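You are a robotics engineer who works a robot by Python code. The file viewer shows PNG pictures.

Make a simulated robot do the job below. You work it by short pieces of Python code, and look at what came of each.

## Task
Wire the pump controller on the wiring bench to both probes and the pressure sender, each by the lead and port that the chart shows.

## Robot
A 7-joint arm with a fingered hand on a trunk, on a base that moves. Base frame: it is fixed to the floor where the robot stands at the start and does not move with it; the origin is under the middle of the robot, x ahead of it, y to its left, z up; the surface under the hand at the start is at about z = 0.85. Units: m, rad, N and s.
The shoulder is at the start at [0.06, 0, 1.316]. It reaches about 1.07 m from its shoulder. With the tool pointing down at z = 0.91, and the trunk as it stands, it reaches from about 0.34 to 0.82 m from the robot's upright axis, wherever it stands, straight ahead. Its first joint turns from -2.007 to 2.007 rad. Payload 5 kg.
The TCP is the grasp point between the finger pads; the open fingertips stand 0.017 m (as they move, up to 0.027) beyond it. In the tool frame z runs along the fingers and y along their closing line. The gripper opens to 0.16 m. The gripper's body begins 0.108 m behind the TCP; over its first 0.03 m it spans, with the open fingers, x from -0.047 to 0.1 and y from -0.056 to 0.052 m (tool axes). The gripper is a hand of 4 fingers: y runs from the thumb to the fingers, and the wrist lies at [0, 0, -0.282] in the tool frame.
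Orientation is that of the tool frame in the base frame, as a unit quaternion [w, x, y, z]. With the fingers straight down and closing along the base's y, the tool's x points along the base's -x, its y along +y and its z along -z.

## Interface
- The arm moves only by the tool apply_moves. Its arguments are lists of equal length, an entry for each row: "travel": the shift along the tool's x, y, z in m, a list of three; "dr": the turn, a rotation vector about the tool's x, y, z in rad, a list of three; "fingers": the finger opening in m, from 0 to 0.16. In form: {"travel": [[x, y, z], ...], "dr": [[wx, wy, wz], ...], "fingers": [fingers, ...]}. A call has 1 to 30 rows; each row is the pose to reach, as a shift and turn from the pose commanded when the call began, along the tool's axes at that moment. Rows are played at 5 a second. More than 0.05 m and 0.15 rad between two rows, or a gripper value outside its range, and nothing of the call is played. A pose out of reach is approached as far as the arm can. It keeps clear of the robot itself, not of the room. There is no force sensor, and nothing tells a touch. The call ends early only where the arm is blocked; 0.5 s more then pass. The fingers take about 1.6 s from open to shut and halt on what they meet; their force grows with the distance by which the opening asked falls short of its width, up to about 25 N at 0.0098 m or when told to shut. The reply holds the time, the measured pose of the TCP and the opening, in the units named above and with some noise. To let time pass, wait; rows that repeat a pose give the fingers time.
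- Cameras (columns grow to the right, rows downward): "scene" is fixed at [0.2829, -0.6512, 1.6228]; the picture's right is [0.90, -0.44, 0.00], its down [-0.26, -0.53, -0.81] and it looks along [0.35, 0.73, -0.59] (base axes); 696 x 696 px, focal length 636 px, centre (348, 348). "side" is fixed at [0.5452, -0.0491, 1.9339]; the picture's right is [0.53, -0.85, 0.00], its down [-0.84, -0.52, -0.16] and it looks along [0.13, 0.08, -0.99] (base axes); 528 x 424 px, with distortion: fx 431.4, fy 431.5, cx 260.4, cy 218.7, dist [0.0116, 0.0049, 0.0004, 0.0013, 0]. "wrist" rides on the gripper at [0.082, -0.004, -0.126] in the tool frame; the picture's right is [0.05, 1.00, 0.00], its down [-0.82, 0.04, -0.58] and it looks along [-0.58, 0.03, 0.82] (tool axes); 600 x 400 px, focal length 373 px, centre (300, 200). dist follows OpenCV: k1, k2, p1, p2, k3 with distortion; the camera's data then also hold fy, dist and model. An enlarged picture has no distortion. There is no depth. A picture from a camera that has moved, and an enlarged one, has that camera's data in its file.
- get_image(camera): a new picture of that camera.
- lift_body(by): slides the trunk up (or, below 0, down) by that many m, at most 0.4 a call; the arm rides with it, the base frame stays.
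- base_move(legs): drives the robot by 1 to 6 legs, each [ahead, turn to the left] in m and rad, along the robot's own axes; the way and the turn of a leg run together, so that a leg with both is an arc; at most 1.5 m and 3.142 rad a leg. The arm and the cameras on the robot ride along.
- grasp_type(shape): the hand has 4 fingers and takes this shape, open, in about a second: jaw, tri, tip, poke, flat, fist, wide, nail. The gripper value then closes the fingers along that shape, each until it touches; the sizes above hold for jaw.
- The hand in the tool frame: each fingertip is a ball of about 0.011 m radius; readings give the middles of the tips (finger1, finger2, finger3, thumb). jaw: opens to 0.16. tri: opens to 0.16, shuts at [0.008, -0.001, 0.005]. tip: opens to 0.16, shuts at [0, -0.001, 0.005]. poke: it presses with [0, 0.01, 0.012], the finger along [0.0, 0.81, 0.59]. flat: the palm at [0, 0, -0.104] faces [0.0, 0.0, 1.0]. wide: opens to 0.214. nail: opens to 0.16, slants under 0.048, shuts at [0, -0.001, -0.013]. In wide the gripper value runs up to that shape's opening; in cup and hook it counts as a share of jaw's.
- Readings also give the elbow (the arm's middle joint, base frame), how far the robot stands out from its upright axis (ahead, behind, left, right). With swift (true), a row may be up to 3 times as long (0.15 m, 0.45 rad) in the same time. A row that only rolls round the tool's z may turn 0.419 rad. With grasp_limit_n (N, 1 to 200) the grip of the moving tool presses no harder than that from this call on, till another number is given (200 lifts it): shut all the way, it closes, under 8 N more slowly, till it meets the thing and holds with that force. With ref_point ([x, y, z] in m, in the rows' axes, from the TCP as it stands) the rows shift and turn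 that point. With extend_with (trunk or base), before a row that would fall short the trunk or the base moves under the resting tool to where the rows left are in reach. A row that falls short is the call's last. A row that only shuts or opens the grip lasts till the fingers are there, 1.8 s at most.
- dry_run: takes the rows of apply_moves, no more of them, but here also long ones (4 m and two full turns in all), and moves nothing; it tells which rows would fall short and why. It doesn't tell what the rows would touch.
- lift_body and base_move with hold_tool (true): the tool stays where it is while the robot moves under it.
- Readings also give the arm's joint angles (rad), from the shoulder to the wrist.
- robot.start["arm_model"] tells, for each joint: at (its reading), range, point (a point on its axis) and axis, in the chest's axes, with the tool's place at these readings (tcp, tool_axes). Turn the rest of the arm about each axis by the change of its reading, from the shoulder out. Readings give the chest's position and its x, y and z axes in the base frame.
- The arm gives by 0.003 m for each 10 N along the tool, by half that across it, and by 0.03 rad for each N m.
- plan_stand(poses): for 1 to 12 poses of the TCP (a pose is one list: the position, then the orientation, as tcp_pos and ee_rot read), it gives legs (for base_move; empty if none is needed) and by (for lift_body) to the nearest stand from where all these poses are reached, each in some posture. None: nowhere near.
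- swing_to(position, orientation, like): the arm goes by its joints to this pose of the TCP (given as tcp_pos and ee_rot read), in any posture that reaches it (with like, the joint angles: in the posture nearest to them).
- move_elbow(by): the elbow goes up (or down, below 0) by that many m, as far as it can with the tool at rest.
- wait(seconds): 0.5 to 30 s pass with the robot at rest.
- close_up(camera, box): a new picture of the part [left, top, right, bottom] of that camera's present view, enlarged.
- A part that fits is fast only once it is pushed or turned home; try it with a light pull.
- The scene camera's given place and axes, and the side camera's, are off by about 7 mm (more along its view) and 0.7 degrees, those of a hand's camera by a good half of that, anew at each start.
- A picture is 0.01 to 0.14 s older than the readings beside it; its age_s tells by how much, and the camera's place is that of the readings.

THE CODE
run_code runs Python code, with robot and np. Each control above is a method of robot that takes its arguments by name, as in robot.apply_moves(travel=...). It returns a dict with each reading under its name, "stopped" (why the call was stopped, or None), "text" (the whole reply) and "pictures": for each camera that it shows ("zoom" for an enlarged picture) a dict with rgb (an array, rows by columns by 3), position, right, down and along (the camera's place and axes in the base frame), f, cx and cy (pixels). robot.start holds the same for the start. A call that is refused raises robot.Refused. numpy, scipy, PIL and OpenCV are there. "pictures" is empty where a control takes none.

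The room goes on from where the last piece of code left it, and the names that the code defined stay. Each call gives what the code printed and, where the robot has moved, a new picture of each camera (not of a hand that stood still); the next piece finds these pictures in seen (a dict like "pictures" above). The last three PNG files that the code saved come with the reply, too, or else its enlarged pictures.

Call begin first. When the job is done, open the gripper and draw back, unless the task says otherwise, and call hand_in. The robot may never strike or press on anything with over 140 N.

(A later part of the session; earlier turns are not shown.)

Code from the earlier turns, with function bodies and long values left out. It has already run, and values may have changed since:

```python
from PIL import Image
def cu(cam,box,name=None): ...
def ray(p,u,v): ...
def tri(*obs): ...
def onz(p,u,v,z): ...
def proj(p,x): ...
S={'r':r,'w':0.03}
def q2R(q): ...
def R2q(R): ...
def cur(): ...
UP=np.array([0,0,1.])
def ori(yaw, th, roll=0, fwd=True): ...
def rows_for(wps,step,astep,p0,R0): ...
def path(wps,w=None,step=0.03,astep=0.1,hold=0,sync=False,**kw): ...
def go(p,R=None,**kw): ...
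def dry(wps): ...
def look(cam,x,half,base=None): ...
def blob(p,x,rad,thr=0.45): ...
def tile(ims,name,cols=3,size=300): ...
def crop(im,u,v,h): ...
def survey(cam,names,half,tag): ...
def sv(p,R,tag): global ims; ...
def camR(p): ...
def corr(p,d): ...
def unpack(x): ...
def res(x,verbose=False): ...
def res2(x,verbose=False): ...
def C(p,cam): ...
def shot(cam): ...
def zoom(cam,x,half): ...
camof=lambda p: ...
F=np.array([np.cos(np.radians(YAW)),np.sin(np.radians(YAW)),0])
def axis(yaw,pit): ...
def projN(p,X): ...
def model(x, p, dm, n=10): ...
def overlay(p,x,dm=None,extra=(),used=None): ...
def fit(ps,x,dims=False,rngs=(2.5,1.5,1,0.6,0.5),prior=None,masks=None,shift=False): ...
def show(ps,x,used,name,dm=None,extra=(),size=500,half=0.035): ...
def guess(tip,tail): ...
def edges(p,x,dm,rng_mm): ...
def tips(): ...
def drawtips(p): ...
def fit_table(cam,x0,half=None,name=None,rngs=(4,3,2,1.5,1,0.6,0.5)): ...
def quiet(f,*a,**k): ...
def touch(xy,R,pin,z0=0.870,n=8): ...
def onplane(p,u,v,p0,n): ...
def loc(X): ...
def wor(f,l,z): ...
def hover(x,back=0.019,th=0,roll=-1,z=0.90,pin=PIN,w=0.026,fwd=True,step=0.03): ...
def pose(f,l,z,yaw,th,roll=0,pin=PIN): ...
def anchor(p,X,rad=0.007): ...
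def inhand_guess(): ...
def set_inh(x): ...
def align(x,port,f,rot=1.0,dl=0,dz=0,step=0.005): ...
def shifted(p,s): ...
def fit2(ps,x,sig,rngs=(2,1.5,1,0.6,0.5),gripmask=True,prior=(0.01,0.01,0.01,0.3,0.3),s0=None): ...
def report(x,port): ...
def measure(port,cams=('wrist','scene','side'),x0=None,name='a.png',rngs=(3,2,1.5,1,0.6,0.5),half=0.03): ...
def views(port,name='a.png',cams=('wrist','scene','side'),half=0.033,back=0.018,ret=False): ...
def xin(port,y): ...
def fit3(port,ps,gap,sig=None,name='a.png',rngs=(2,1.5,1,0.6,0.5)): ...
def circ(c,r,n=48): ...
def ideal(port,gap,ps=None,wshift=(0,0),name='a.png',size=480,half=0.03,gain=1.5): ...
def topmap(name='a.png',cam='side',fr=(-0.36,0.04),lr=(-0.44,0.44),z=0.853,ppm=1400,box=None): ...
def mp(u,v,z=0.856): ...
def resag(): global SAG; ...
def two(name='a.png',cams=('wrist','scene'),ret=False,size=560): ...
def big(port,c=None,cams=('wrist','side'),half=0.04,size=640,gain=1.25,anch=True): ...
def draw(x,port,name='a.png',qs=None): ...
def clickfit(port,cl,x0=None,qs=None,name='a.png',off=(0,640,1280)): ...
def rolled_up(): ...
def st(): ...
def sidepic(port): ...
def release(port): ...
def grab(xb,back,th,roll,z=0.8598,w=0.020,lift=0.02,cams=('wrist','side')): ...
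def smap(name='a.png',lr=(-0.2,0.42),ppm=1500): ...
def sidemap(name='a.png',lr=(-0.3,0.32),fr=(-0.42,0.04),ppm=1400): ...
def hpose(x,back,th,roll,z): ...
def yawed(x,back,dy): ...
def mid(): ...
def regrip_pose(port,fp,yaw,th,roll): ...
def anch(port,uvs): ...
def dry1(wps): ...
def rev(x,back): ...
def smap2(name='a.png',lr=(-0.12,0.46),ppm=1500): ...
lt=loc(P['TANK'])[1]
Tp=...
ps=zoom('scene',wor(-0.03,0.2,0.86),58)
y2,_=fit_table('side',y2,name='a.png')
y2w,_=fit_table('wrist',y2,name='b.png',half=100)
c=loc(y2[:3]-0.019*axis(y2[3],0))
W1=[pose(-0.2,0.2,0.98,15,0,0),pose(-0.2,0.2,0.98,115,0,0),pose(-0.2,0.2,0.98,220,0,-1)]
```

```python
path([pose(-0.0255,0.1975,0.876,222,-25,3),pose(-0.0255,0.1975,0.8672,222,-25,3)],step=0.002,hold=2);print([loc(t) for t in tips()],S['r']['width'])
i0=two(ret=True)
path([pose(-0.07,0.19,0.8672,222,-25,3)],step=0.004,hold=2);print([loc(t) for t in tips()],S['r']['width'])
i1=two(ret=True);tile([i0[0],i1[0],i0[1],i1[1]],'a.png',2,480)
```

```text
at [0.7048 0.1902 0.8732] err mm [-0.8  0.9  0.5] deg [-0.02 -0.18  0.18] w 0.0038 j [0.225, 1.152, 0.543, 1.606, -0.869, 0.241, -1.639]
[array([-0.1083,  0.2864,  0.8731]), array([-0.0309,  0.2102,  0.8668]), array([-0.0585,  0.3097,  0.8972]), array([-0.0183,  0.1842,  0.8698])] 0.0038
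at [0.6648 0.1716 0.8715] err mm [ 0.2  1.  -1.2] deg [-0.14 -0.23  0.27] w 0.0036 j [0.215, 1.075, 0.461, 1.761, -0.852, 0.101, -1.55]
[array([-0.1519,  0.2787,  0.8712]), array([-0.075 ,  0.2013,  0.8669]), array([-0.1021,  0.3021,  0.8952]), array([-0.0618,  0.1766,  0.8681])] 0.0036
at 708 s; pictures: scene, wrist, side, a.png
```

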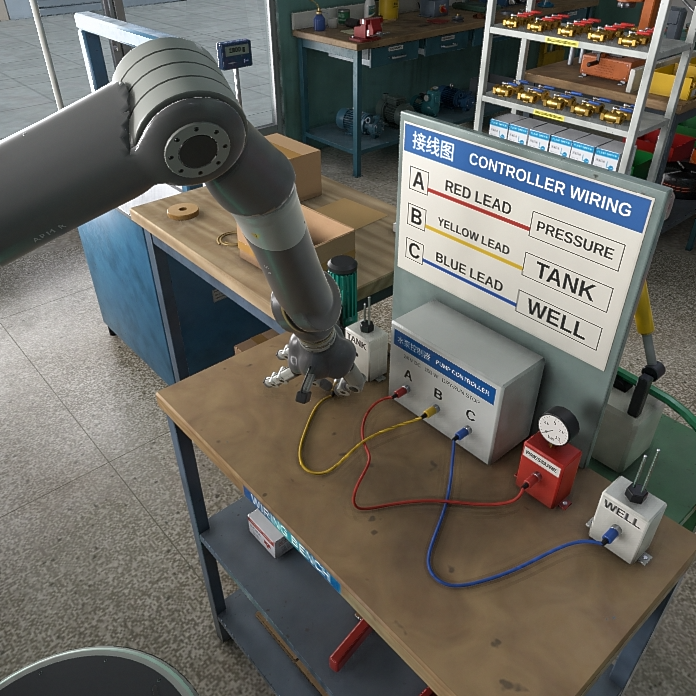

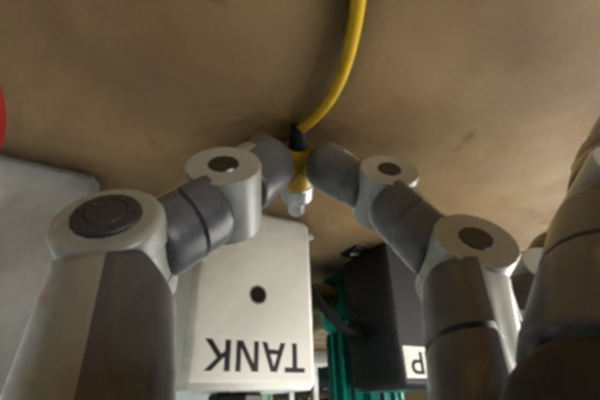

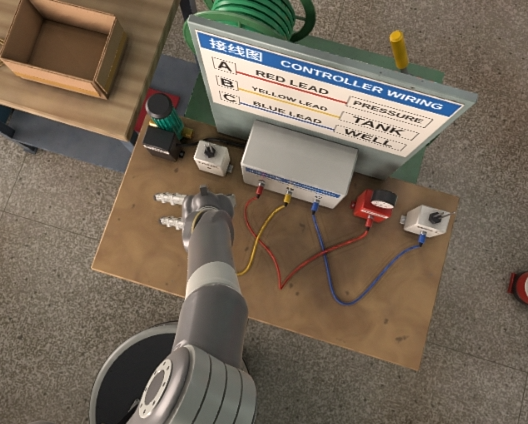

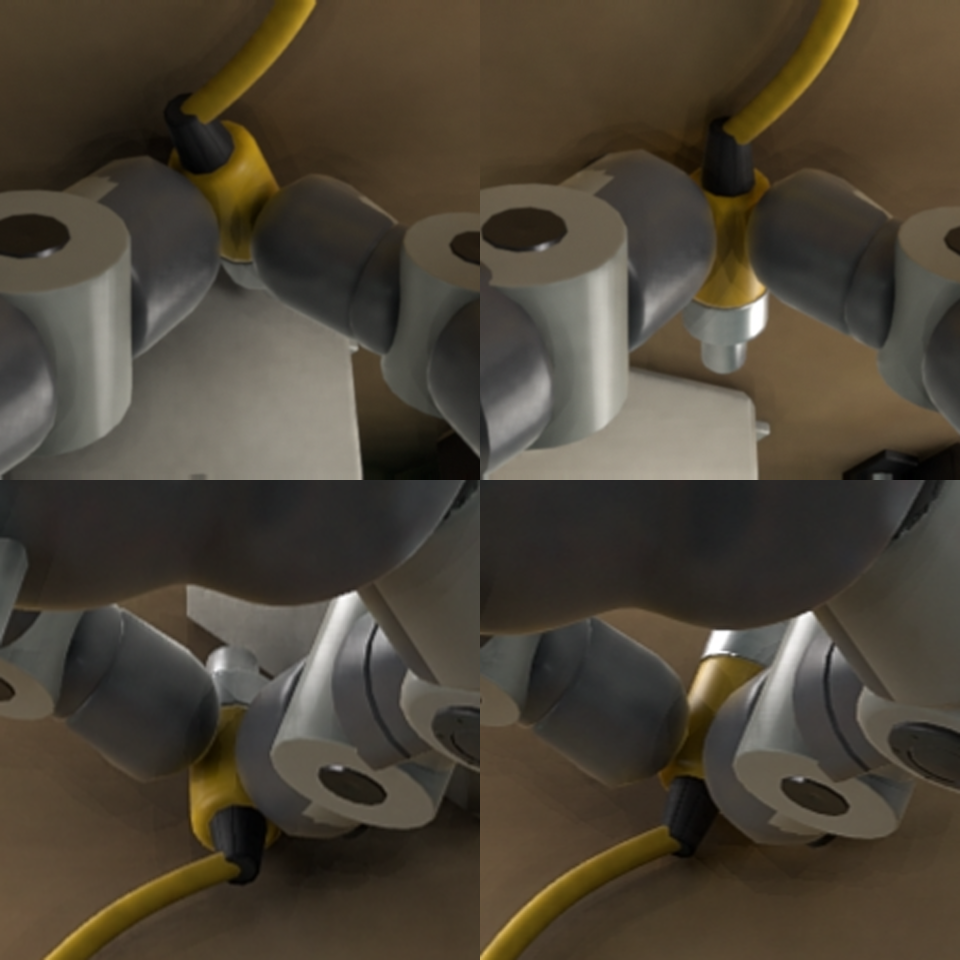

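```python
go(S['cp']+0.008*UP,step=0.002,hold=1)
path([pose(-0.075,0.188,0.895,222,-10,1)],step=0.008,astep=0.05,hold=2)
g=np.r_[wor(-0.048,0.2,0.856),np.radians(42),0]
y2,_=fit_table('wrist',g,name='a.png',half=130);print(loc(y2[:3]));resag()
```

```text
at [0.6639 0.1719 0.8795] err mm [-0.7  1.3 -1.2] deg [-0.07 -0.05  0.16] w 0.0038 j [0.229, 1.061, 0.476, 1.768, -0.855, 0.119, -1.557]
at [0.6601 0.1691 0.9006] err mm [-0.9  0.9 -0.2] deg [0.09 0.31 0.01] w 0.0038 j [0.155, 1.052, 0.527, 1.616, -0.873, 0.597, -1.73]
wrist [0.6813 0.1886 0.856 ] 49.1 used 0.39
[-0.0509  0.2013  0.856 ]
sag [ 0.1 -0.1 -1.9]
at 711 s; pictures: scene, wrist, side, a.png
```

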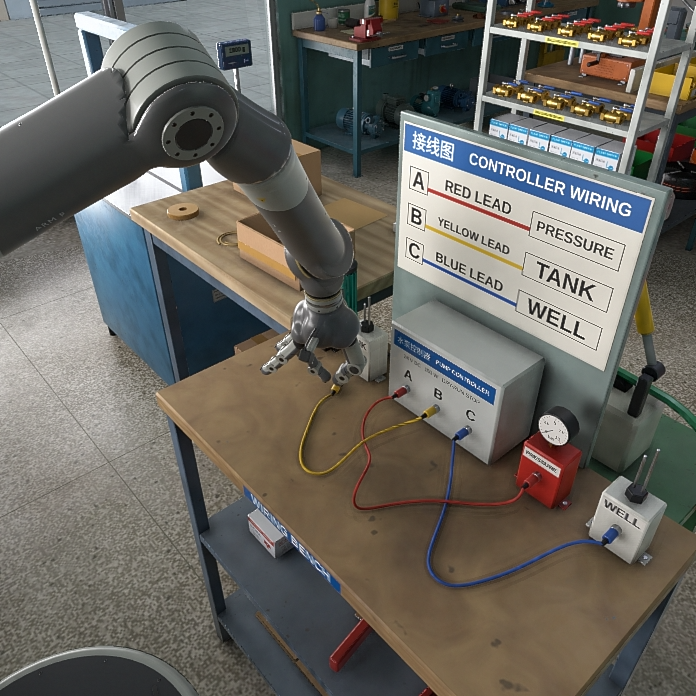

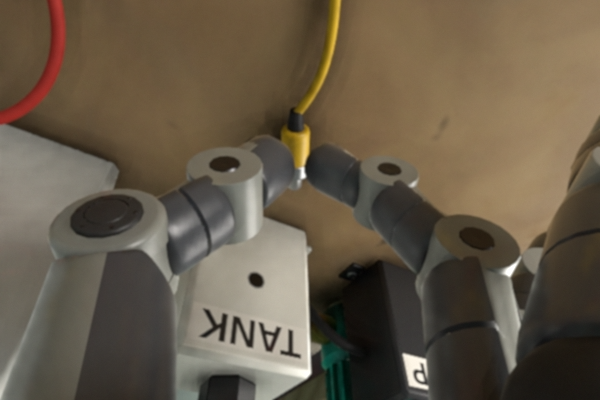

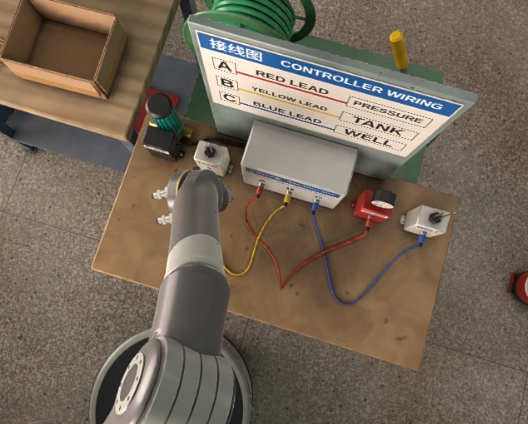

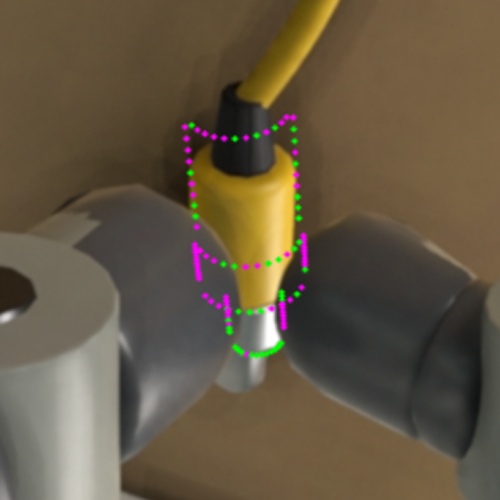

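```python
go(S['cp'],w=0.024,hold=2)
g=np.r_[wor(-0.045,0.205,0.856),np.radians(44),0]
y2,_=fit_table('wrist',g,name='b.png',half=130);print(loc(y2[:3]))
c=loc(y2[:3]-0.013*axis(y2[3],0));print(c);yw=np.degrees(y2[3])+180
go(S['cp'],w=0.004,hold=1)
path([pose(c[0],c[1],0.88,yw,-10,1)],step=0.006,hold=1)
path([pose(c[0],c[1],0.8666,yw,-10,1)],step=0.002,hold=2);print([loc(t) for t in tips()],S['r']['width'])
i0=two(ret=True)
path([pose(-0.13,0.195,0.8664,yw-15,-10,1)],step=0.005,astep=0.03,hold=2);print([loc(t) for t in tips()],S['r']['width'])
i1=two(ret=True);tile([i0[0],i1[0],i0[1],i1[1]],'a.png',2,480)
```

```text
at [0.6602 0.1689 0.9005] err mm [-0.8  0.7 -0.3] deg [0.09 0.31 0.01] w 0.0236 j [0.155, 1.052, 0.527, 1.616, -0.873, 0.597, -1.728]
wrist [0.688 0.193 0.856] 44.5 used 0.7
[-0.0432  0.2037  0.856 ]
[-0.0545  0.1973  0.856 ]
at [0.6602 0.1689 0.9005] err mm [-0.8  0.7 -0.3] deg [0.09 0.31 0.01] w 0.0039 j [0.155, 1.052, 0.527, 1.616, -0.873, 0.597, -1.728]
at [0.6774 0.1831 0.8841] err mm [-0.  -1.  -1.7] deg [-0.14  0.37 -0.12] w 0.004 j [0.124, 1.117, 0.532, 1.52, -0.885, 0.639, -1.787]
at [0.6766 0.1847 0.8724] err mm [-0.8  0.6 -0. ] deg [-0.11  0.01 -0.25] w 0.0042 j [0.113, 1.136, 0.52, 1.511, -0.89, 0.618, -1.773]
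[array([-0.1451,  0.2909,  0.8831]), array([-0.0618,  0.2094,  0.8661]), array([-0.0932,  0.3194,  0.8931]), array([-0.0491,  0.1865,  0.8686])] 0.0042
at [0.6037 0.1641 0.8719] err mm [-1.5  1.5 -0.3] deg [0.25 0.06 0.32] w 0.0052 j [0.021, 0.977, 0.342, 1.813, -0.841, 0.34, -1.302]
[array([-0.1951,  0.309 ,  0.8831]), array([-0.1338,  0.2104,  0.8666]), array([-0.1377,  0.3236,  0.8933]), array([-0.1281,  0.1841,  0.868 ])] 0.0052
at 721 s; pictures: scene, wrist, side, b.png, a.png
```

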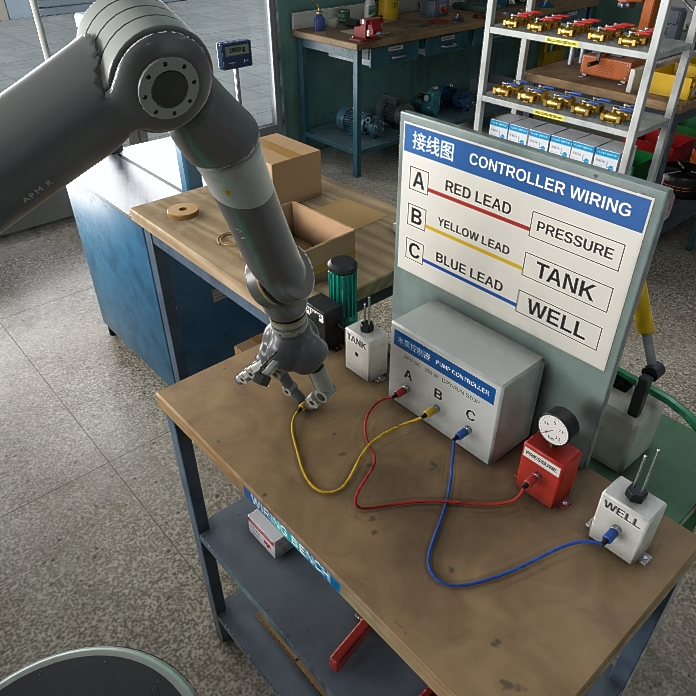

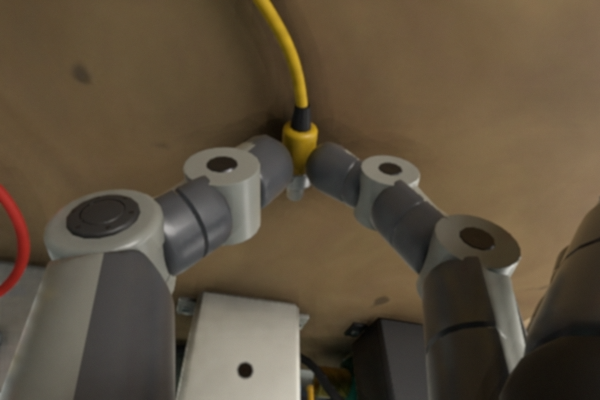

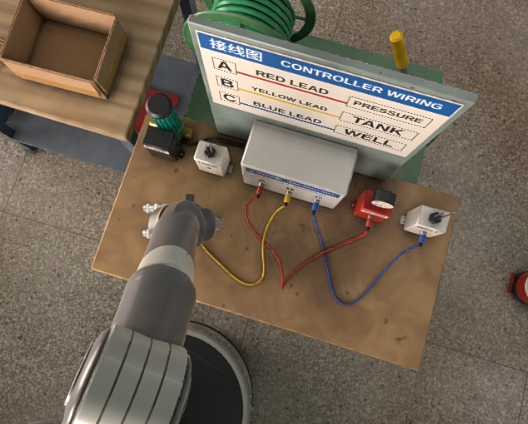

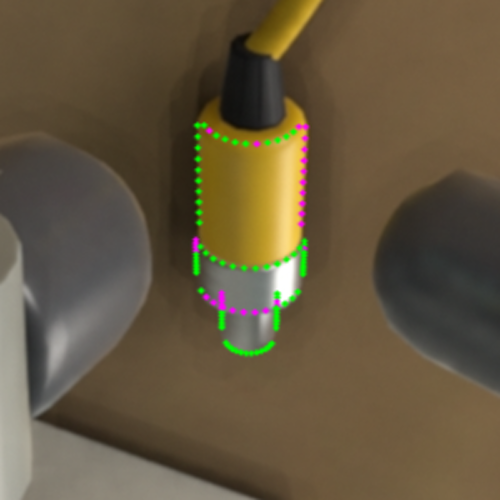

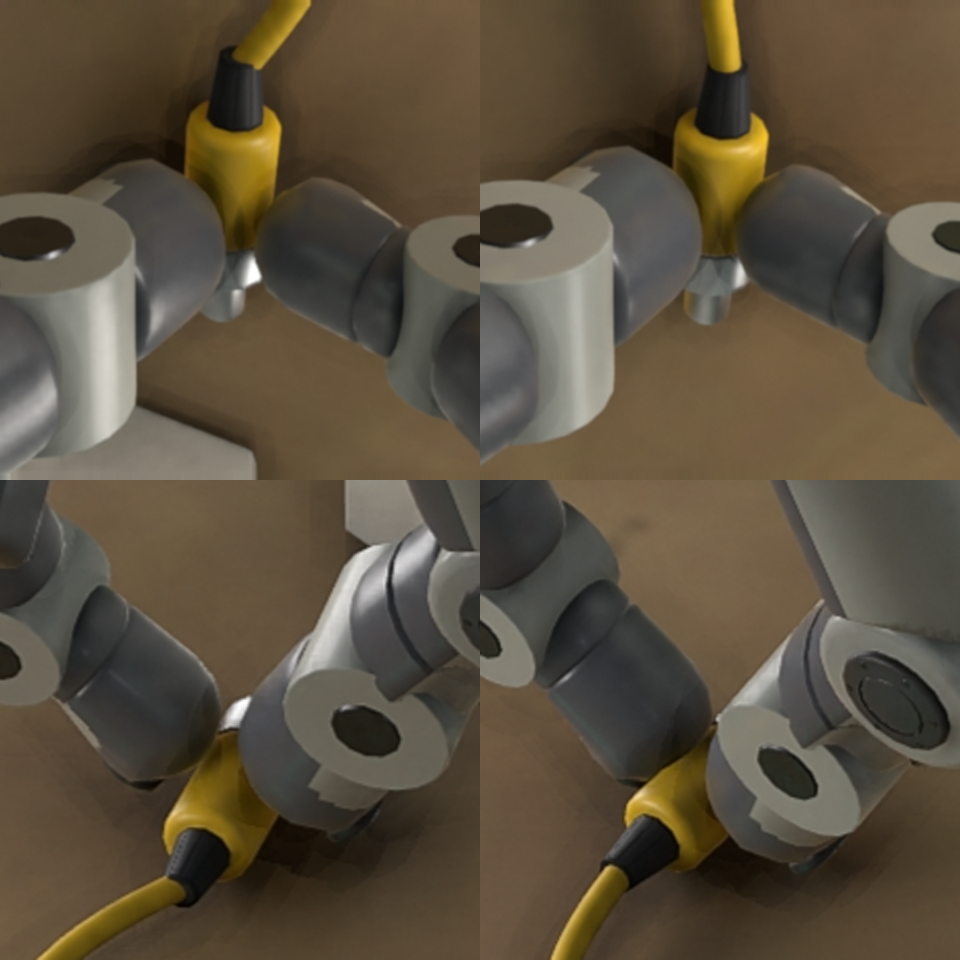

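```python
wps=[pose(-0.2,0.2,0.8664,190,-10,1),pose(-0.273,0.195,0.8664,177,-10,1)]
print(dry1(wps))
path(wps,step=0.005,astep=0.03,hold=2);print([loc(t) for t in tips()],S['r']['width']);two('a.png')
```

```text
every row is in reach
at [0.4661 0.1275 0.8726] err mm [-1.4  1.3  0.4] deg [ 0.07 -0.19 -0.13] w 0.0044 j [-0.476, 0.815, -0.145, 2.255, -0.452, -0.119, -0.616]
[array([-0.2669,  0.3256,  0.8834]), array([-0.2698,  0.2098,  0.867 ]), array([-0.2108,  0.3068,  0.8938]), array([-0.2784,  0.1844,  0.868 ])] 0.0044
at 728 s; pictures: scene, wrist, side, a.png
```

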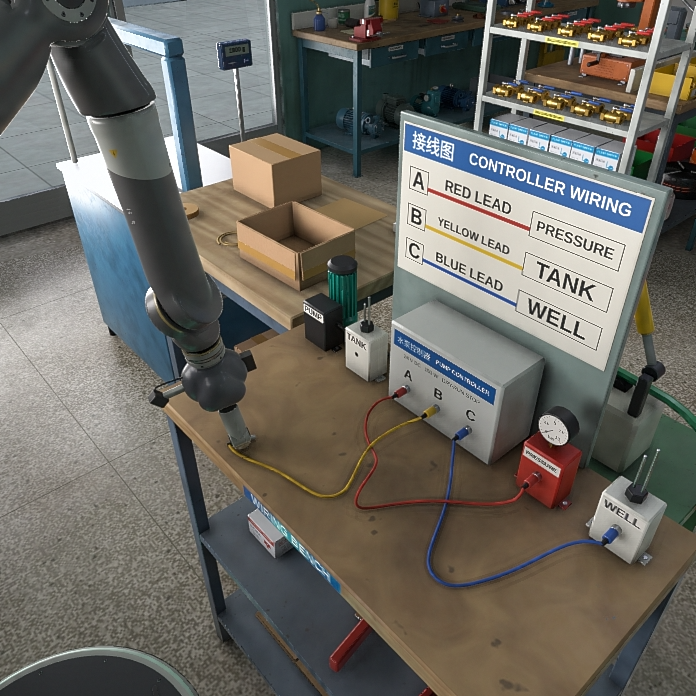

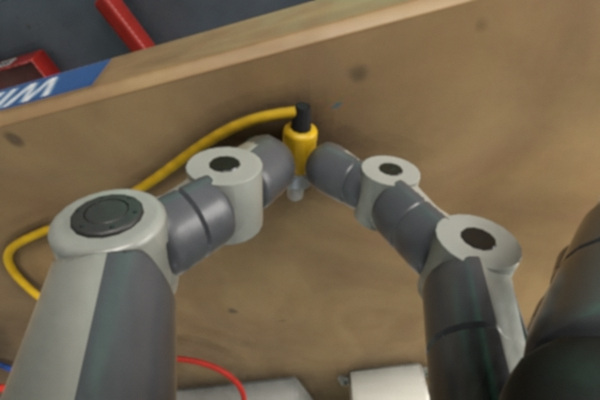

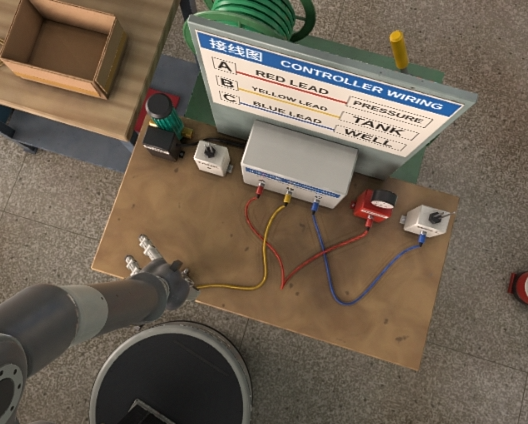

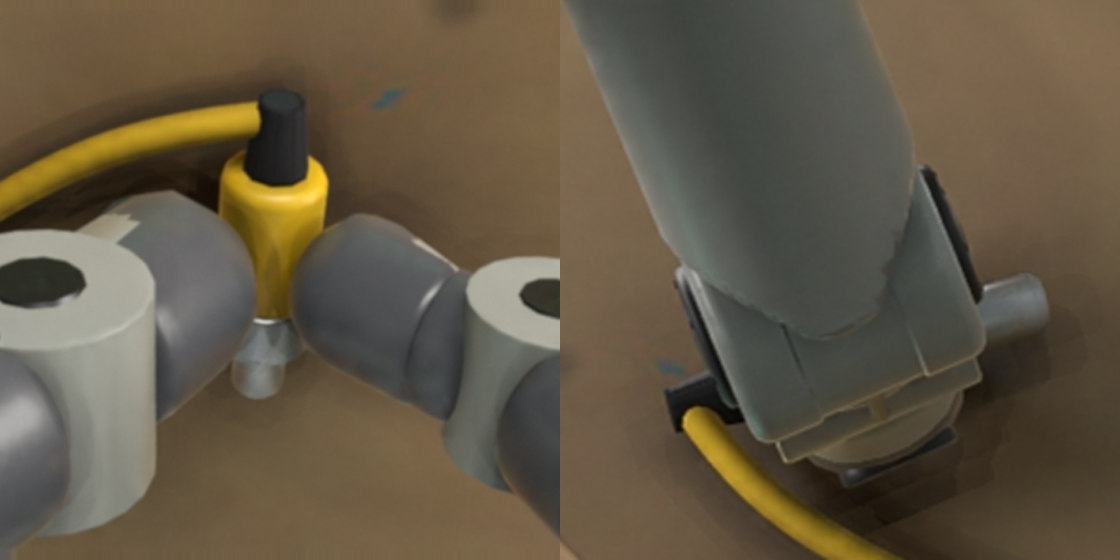

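```python
go(S['cp']+0.006*UP,step=0.001,hold=1)
go(S['cp']+0.03*UP,step=0.006,hold=2,w=0.022)
g=np.r_[wor(-0.261,0.191,0.856),np.radians(-5),0]
x,_=fit_table('wrist',g,name='b.png',half=130);print(loc(x[:3]))
xx=yawed(x,0.018,0)
W=[pose(-0.24,0.195,0.95,177,0,0),pose(-0.24,0.195,0.95,85,0,0),pose(-0.25,0.195,0.94,-5,0,0)]
W3=[hpose(xx,0.018,25,-1.5,0.915),hpose(xx,0.018,45,-1.5,0.908),hpose(xx,0.018,66,-1.5,0.90)]
print(dry1(W));
path(W,step=0.03,astep=0.14)
print(dry1(W3+[hpose(xx,0.018,66,-1.5,0.86)]+Tp))
```

```text
at [0.467  0.127  0.8762] err mm [-0.5  0.8 -2. ] deg [ 0.18 -0.19 -0.  ] w 0.0047 j [-0.468, 0.801, -0.138, 2.258, -0.459, -0.106, -0.621]
at [0.4661 0.1284 0.9063] err mm [-1.4  2.2 -1.9] deg [ 0.18 -0.19 -0.  ] w 0.0225 j [-0.435, 0.714, -0.105, 2.29, -0.494, -0.037, -0.642]
wrist [0.485  0.1248 0.856 ] -5.3 used 0.71
[-0.2569  0.1904  0.856 ]
would fall short: row 3 (row 3: joint 7 at its end (1 is at the shoulder); short by 0.002 m and 0.576 rad; another posture of the arm reaches the last
at [0.4892 0.1319 0.9444] err mm [-1.1  1.7 -1.5] deg [0.24 0.22 0.07] w 0.0226 j [-0.693, 0.73, -0.456, 2.101, 0.572, 0.546, 1.204]
every row is in reach
at 737 s; pictures: scene, wrist, side, b.png
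```

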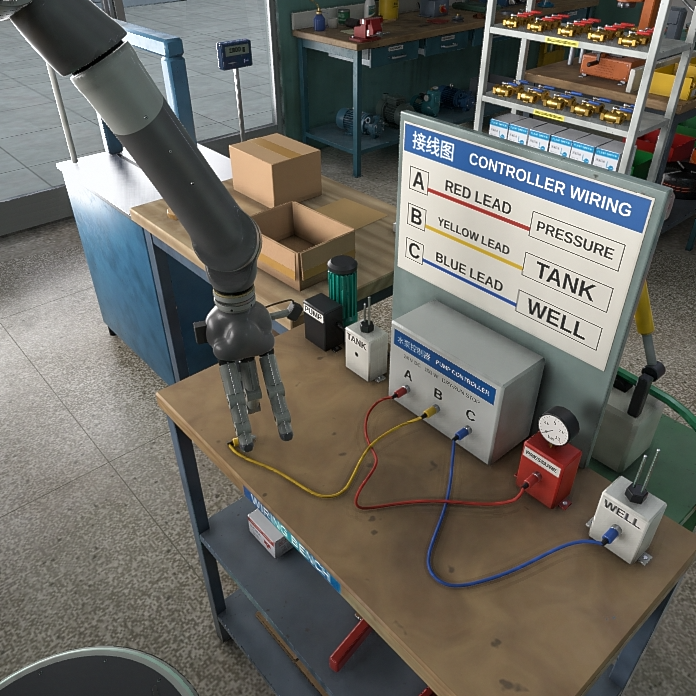

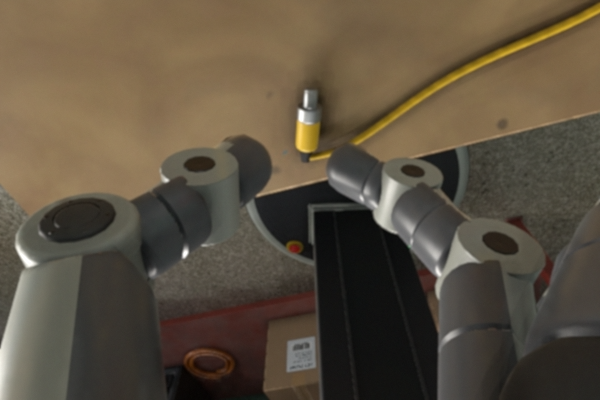

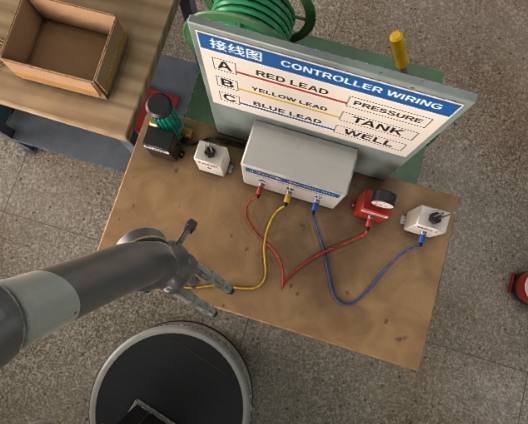

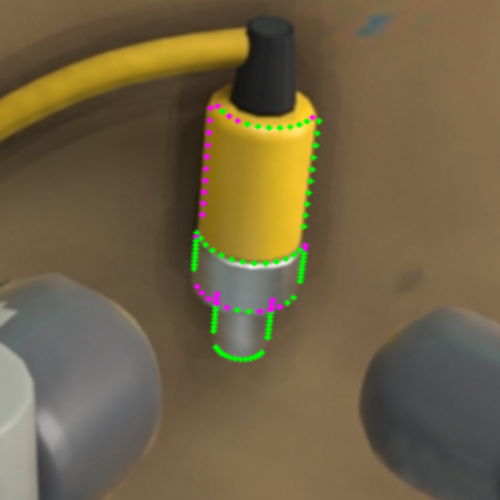

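```python
xx=yawed(x,0.018,-2)
path([hpose(xx,0.018,25,-1.5,0.915),hpose(xx,0.018,45,-1.5,0.908),hpose(xx,0.018,66,-1.5,0.90)],step=0.02,astep=0.08,hold=1,w=0.022)
hover(xx,back=0.018,th=66,roll=-1.5,z=0.885,w=0.022,step=0.01)
x,_=fit_table('wrist',x,name='a.png',half=110);print(loc(x[:3]));resag();print([loc(t) for t in tips()],S['r']['elbow'])
xs,_=fit_table('side',x,name='b.png');print(loc(xs[:3]))
print(dry1([hpose(xx,0.018,66,-1.5,0.86)]+Tp))
```

```text
at [0.4622 0.1273 0.9021] err mm [-0.6  1.2 -1.1] deg [0.12 0.2  0.38] w 0.0226 j [-0.618, 1.285, 0.126, 2.412, 1.407, -2.004, 2.557]
at [0.4616 0.127  0.8879] err mm [-1.2  0.9 -0.3] deg [0.05 0.14 0.47] w 0.0226 j [-0.614, 1.325, 0.124, 2.375, 1.405, -2.014, 2.56]
wrist [0.4821 0.1251 0.856 ] -5.5 used 0.87
[-0.2597  0.1914  0.856 ]
sag [ 0.3  0.1 -2.2]
[array([-0.3257,  0.0829,  0.9182]), array([-0.282 ,  0.1776,  0.8849]), array([-0.3476,  0.0935,  0.8632]), array([-0.2662,  0.2191,  0.8873])] [0.3716, 0.2259, 1.3555]
side [0.4811 0.1237 0.856 ] -5.9 used 0.71
[-0.261   0.1904  0.856 ]
every row is in reach
at 742 s; pictures: scene, wrist, side, a.png, b.png
```

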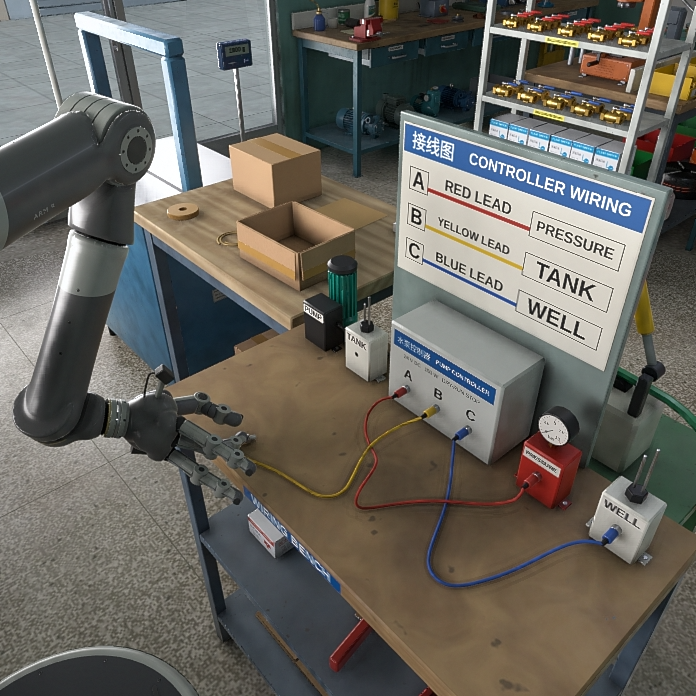

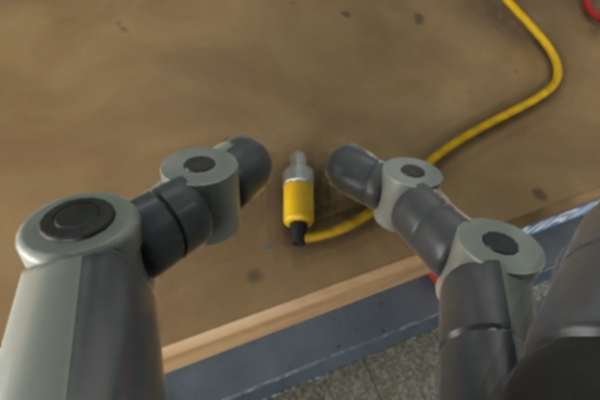

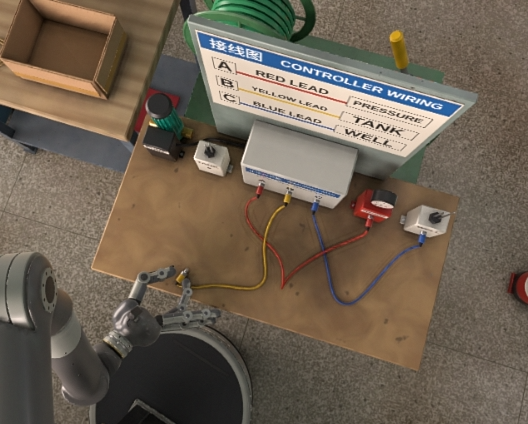

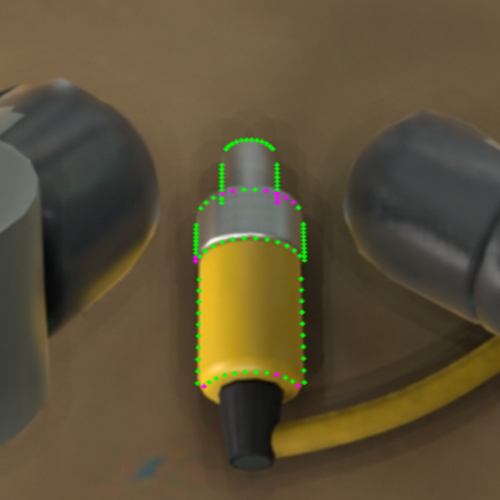

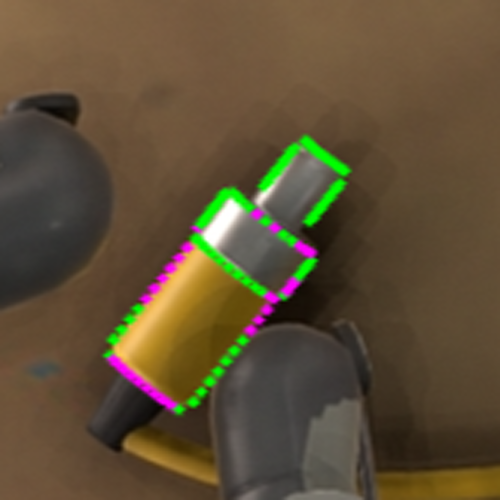

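```python
SAG=np.array([-0.0005,0.0008,-0.0014])
x[:3]=(x[:3]+xs[:3])/2
xx=yawed(x,0.018,-1)
grab(xx,0.018,66,-1.5,z=0.8592,cams=('wrist','side'));print(S['r']['width'])
```

```text
at [0.4579 0.127  0.8739] err mm [-2.1  2.3 -1.3] deg [0.15 0.19 0.17] w 0.019 j [-0.628, 1.367, 0.113, 2.353, 1.407, -2.026, 2.588]
at [0.4591 0.1254 0.8645] err mm [-0.9  0.7  2.1] deg [-0.06 -0.11  0.04] w 0.0193 j [-0.635, 1.396, 0.108, 2.327, 1.408, -2.03, 2.595]
[0.8933 0.8618 0.8396 0.8634]
at [0.4596 0.1258 0.8647] err mm [-0.4  1.1  2.3] deg [ 0.23 -0.23  0.23] w 0.0064 j [-0.637, 1.398, 0.105, 2.327, 1.408, -2.035, 2.602]
[[0.0297, 0.1105, -0.0036], [-0.0003, 0.0149, 0.0066], [-0.0293, 0.1092, -0.0027], [-0.0004, -0.0164, 0.0053]] [0.8899 0.8613 0.8357 0.8627]
at [0.459  0.1263 0.8811] err mm [-1.   1.6 -1.3] deg [0.15 0.19 0.17] w 0.006 j [-0.623, 1.354, 0.115, 2.365, 1.405, -2.028, 2.585]
[[0.0305, 0.1104, -0.003], [-0.0003, 0.016, 0.0074], [-0.0301, 0.111, -0.0037], [-0.0001, -0.0163, 0.0035]]
0.006
at 748 s; pictures: scene, wrist, side, a.png
```

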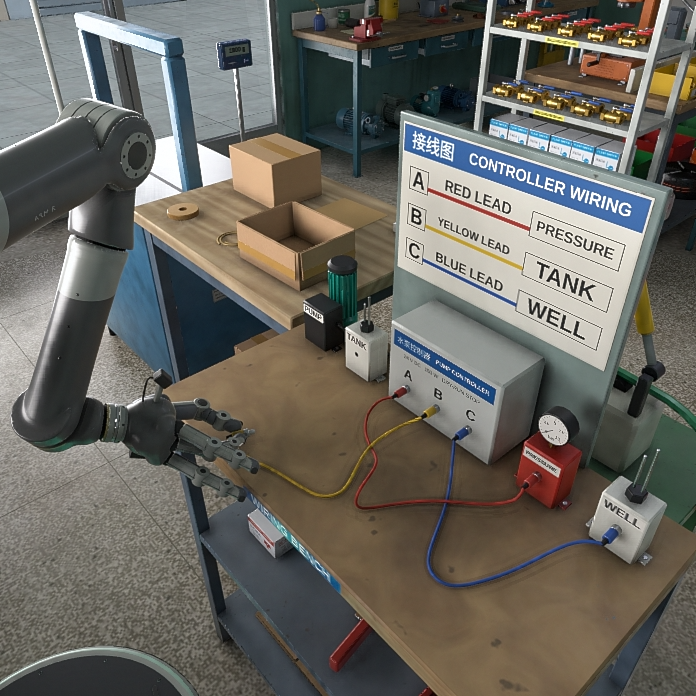

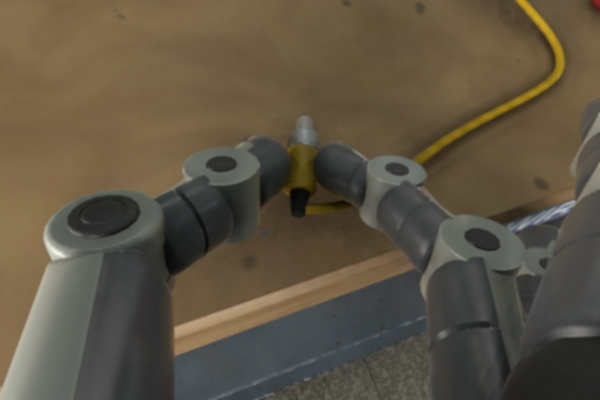

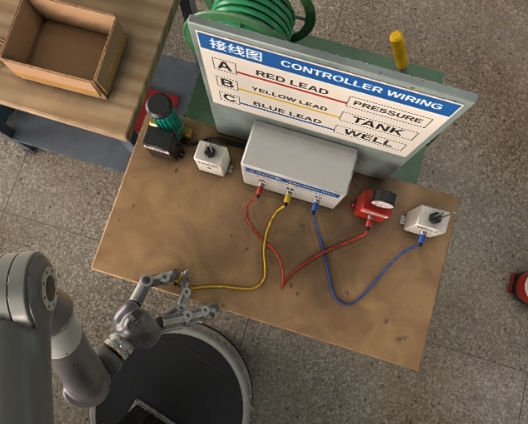

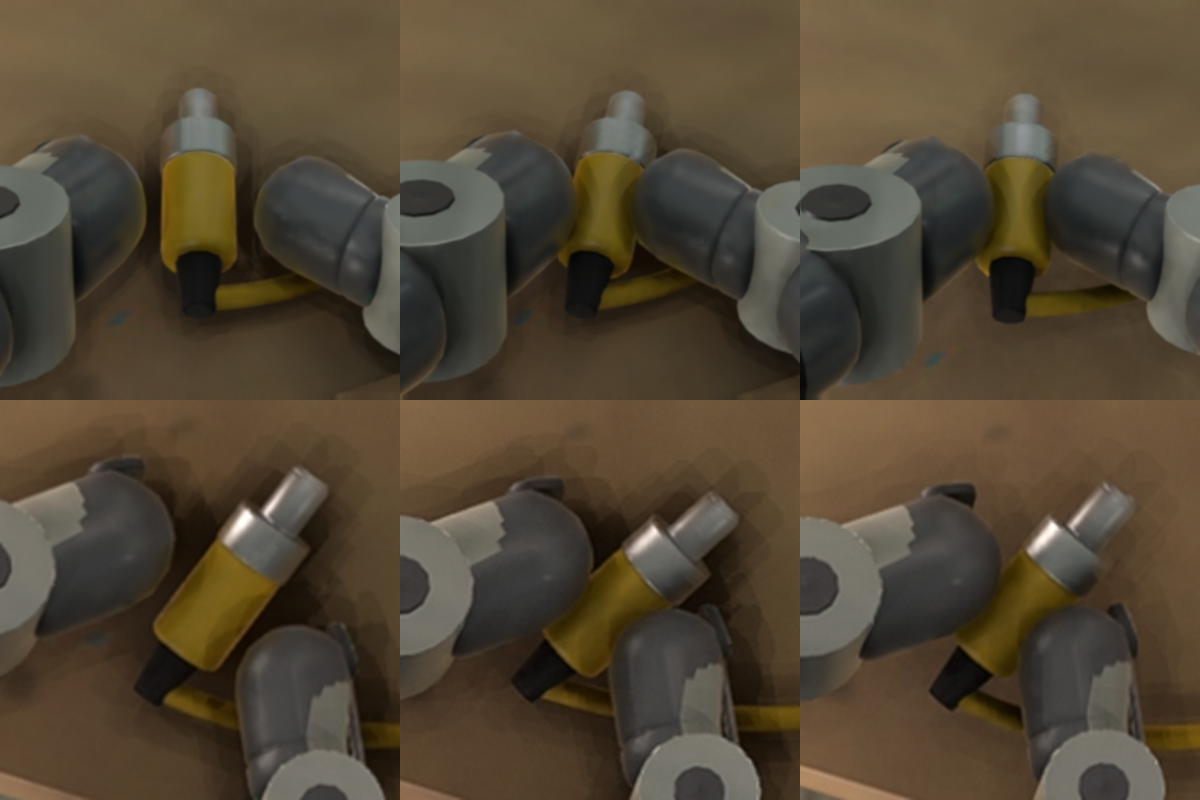

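```python
wps=[(S['cp']+[0,0,0.022],S['cR']),pose(-0.265,0.195,0.91,-5,66,8),pose(-0.21,0.2,0.925,6,66,16),pose(-0.1,lt,0.925,15,66,22),pose(-0.05,lt,0.905,15,66,22)]
print(dry1(wps))
path(wps,step=0.014,astep=0.06,hold=2);print(S['r']['width'],S['r']['fingertips'])
print([loc(t) for t in tips()])
big('TANK');draw(None,'TANK')
```

```text
every row is in reach
at [0.6762 0.1947 0.9079] err mm [-1.2  3.  -0.6] deg [ 0.16 -0.09  0.19] w 0.006 j [-0.49, 1.187, -0.047, 2.005, 0.761, -1.442, 1.635]
0.006 [[0.0305, 0.1104, -0.003], [-0.0003, 0.016, 0.0074], [-0.0298, 0.1095, -0.0043], [-0.0001, -0.0163, 0.0035]]
[array([-0.0443,  0.1168,  0.976 ]), array([-0.0475,  0.1924,  0.9108]), array([-0.0699,  0.0973,  0.925 ]), array([-0.051 ,  0.223 ,  0.9004])]
anchor [-0.22  0.37]
at 753 s; pictures: scene, wrist, side, a.png
```

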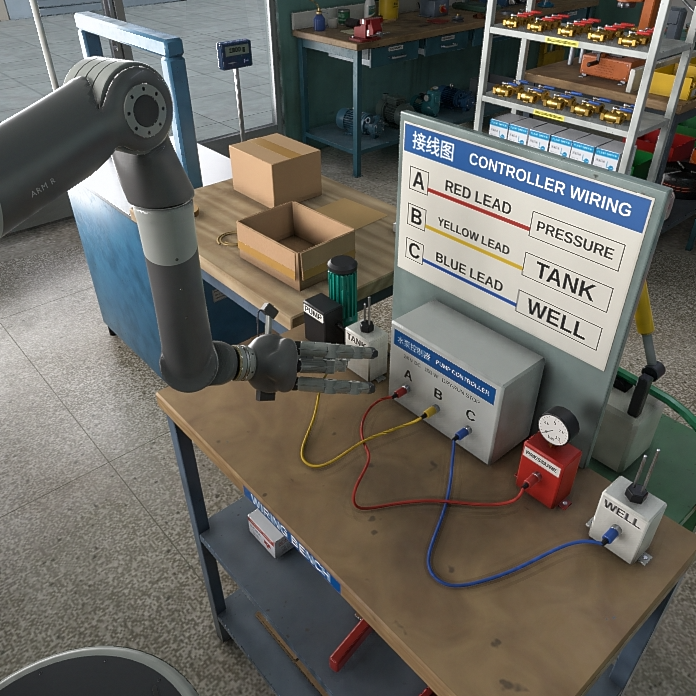

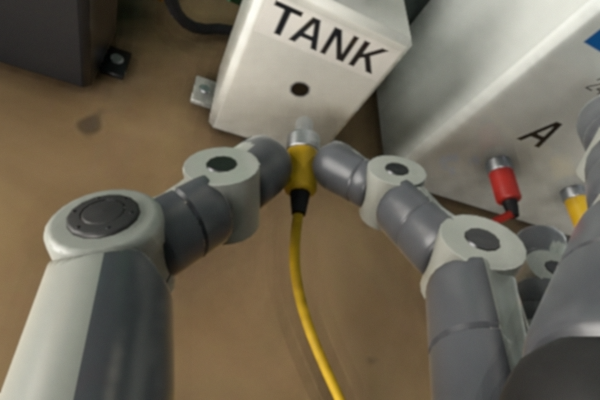

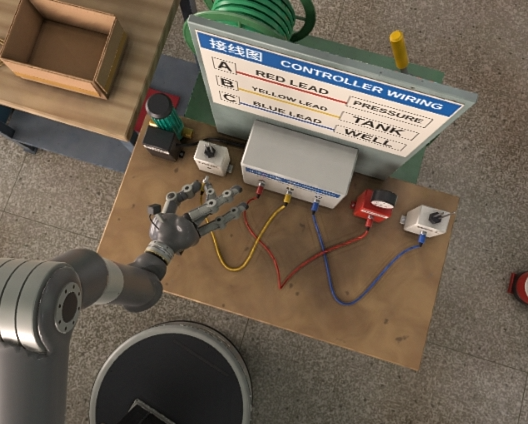

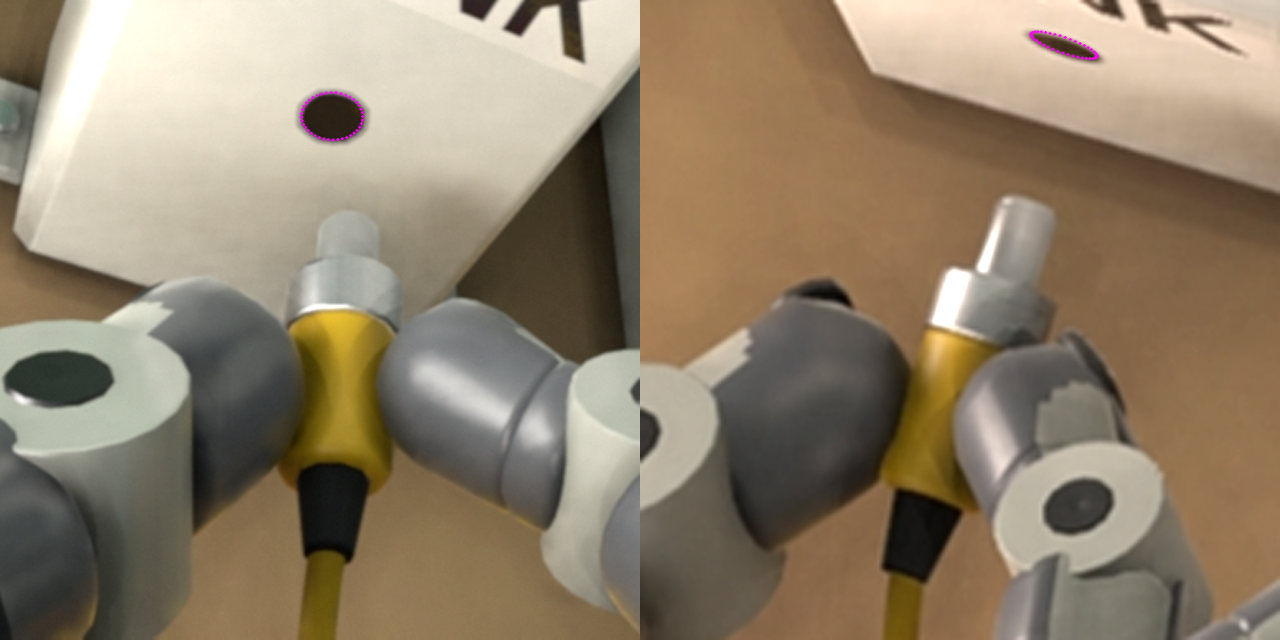

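```python
x0=np.r_[tips()[[1,3]].mean(0)+0.016*F-0.006*UP,np.radians(15),0]
x=clickfit('TANK',[[(349,211),(346,254),(342,309),(333,463),(328,562)],[(1029,200),(1000,276),(979,337),(925,500),(903,577)]],x0=x0,name='b.png')
align(x,'TANK',-0.008);print([loc(t) for t in tips()])
big('TANK');draw(None,'TANK')
```

```text
res mm [-0.1 -0.4 -0.1  0.4  0.1 -0.   0.2  0.   0.2  0.7  0.  -0.5  0.1  0.4
  0.1  0.3  0.1 -0.7 -0.5 -0.3]
tip f,l,z mm [-20.26  -2.02   1.18] yaw -1.0 pitch 1.5
at [0.6864 0.199  0.9061] err mm [-2.6  2.7 -2.1] deg [-0.09  0.25  0.29] w 0.006 j [-0.485, 1.171, -0.059, 1.981, 0.702, -1.353, 1.592]
[array([-0.0294,  0.1188,  0.9741]), array([-0.0361,  0.194 ,  0.9088]), array([-0.0562,  0.0986,  0.924 ]), array([-0.0406,  0.2246,  0.8985])]
anchor [1.15 1.18]
at 755 s; pictures: scene, wrist, side, b.png, a.png
```

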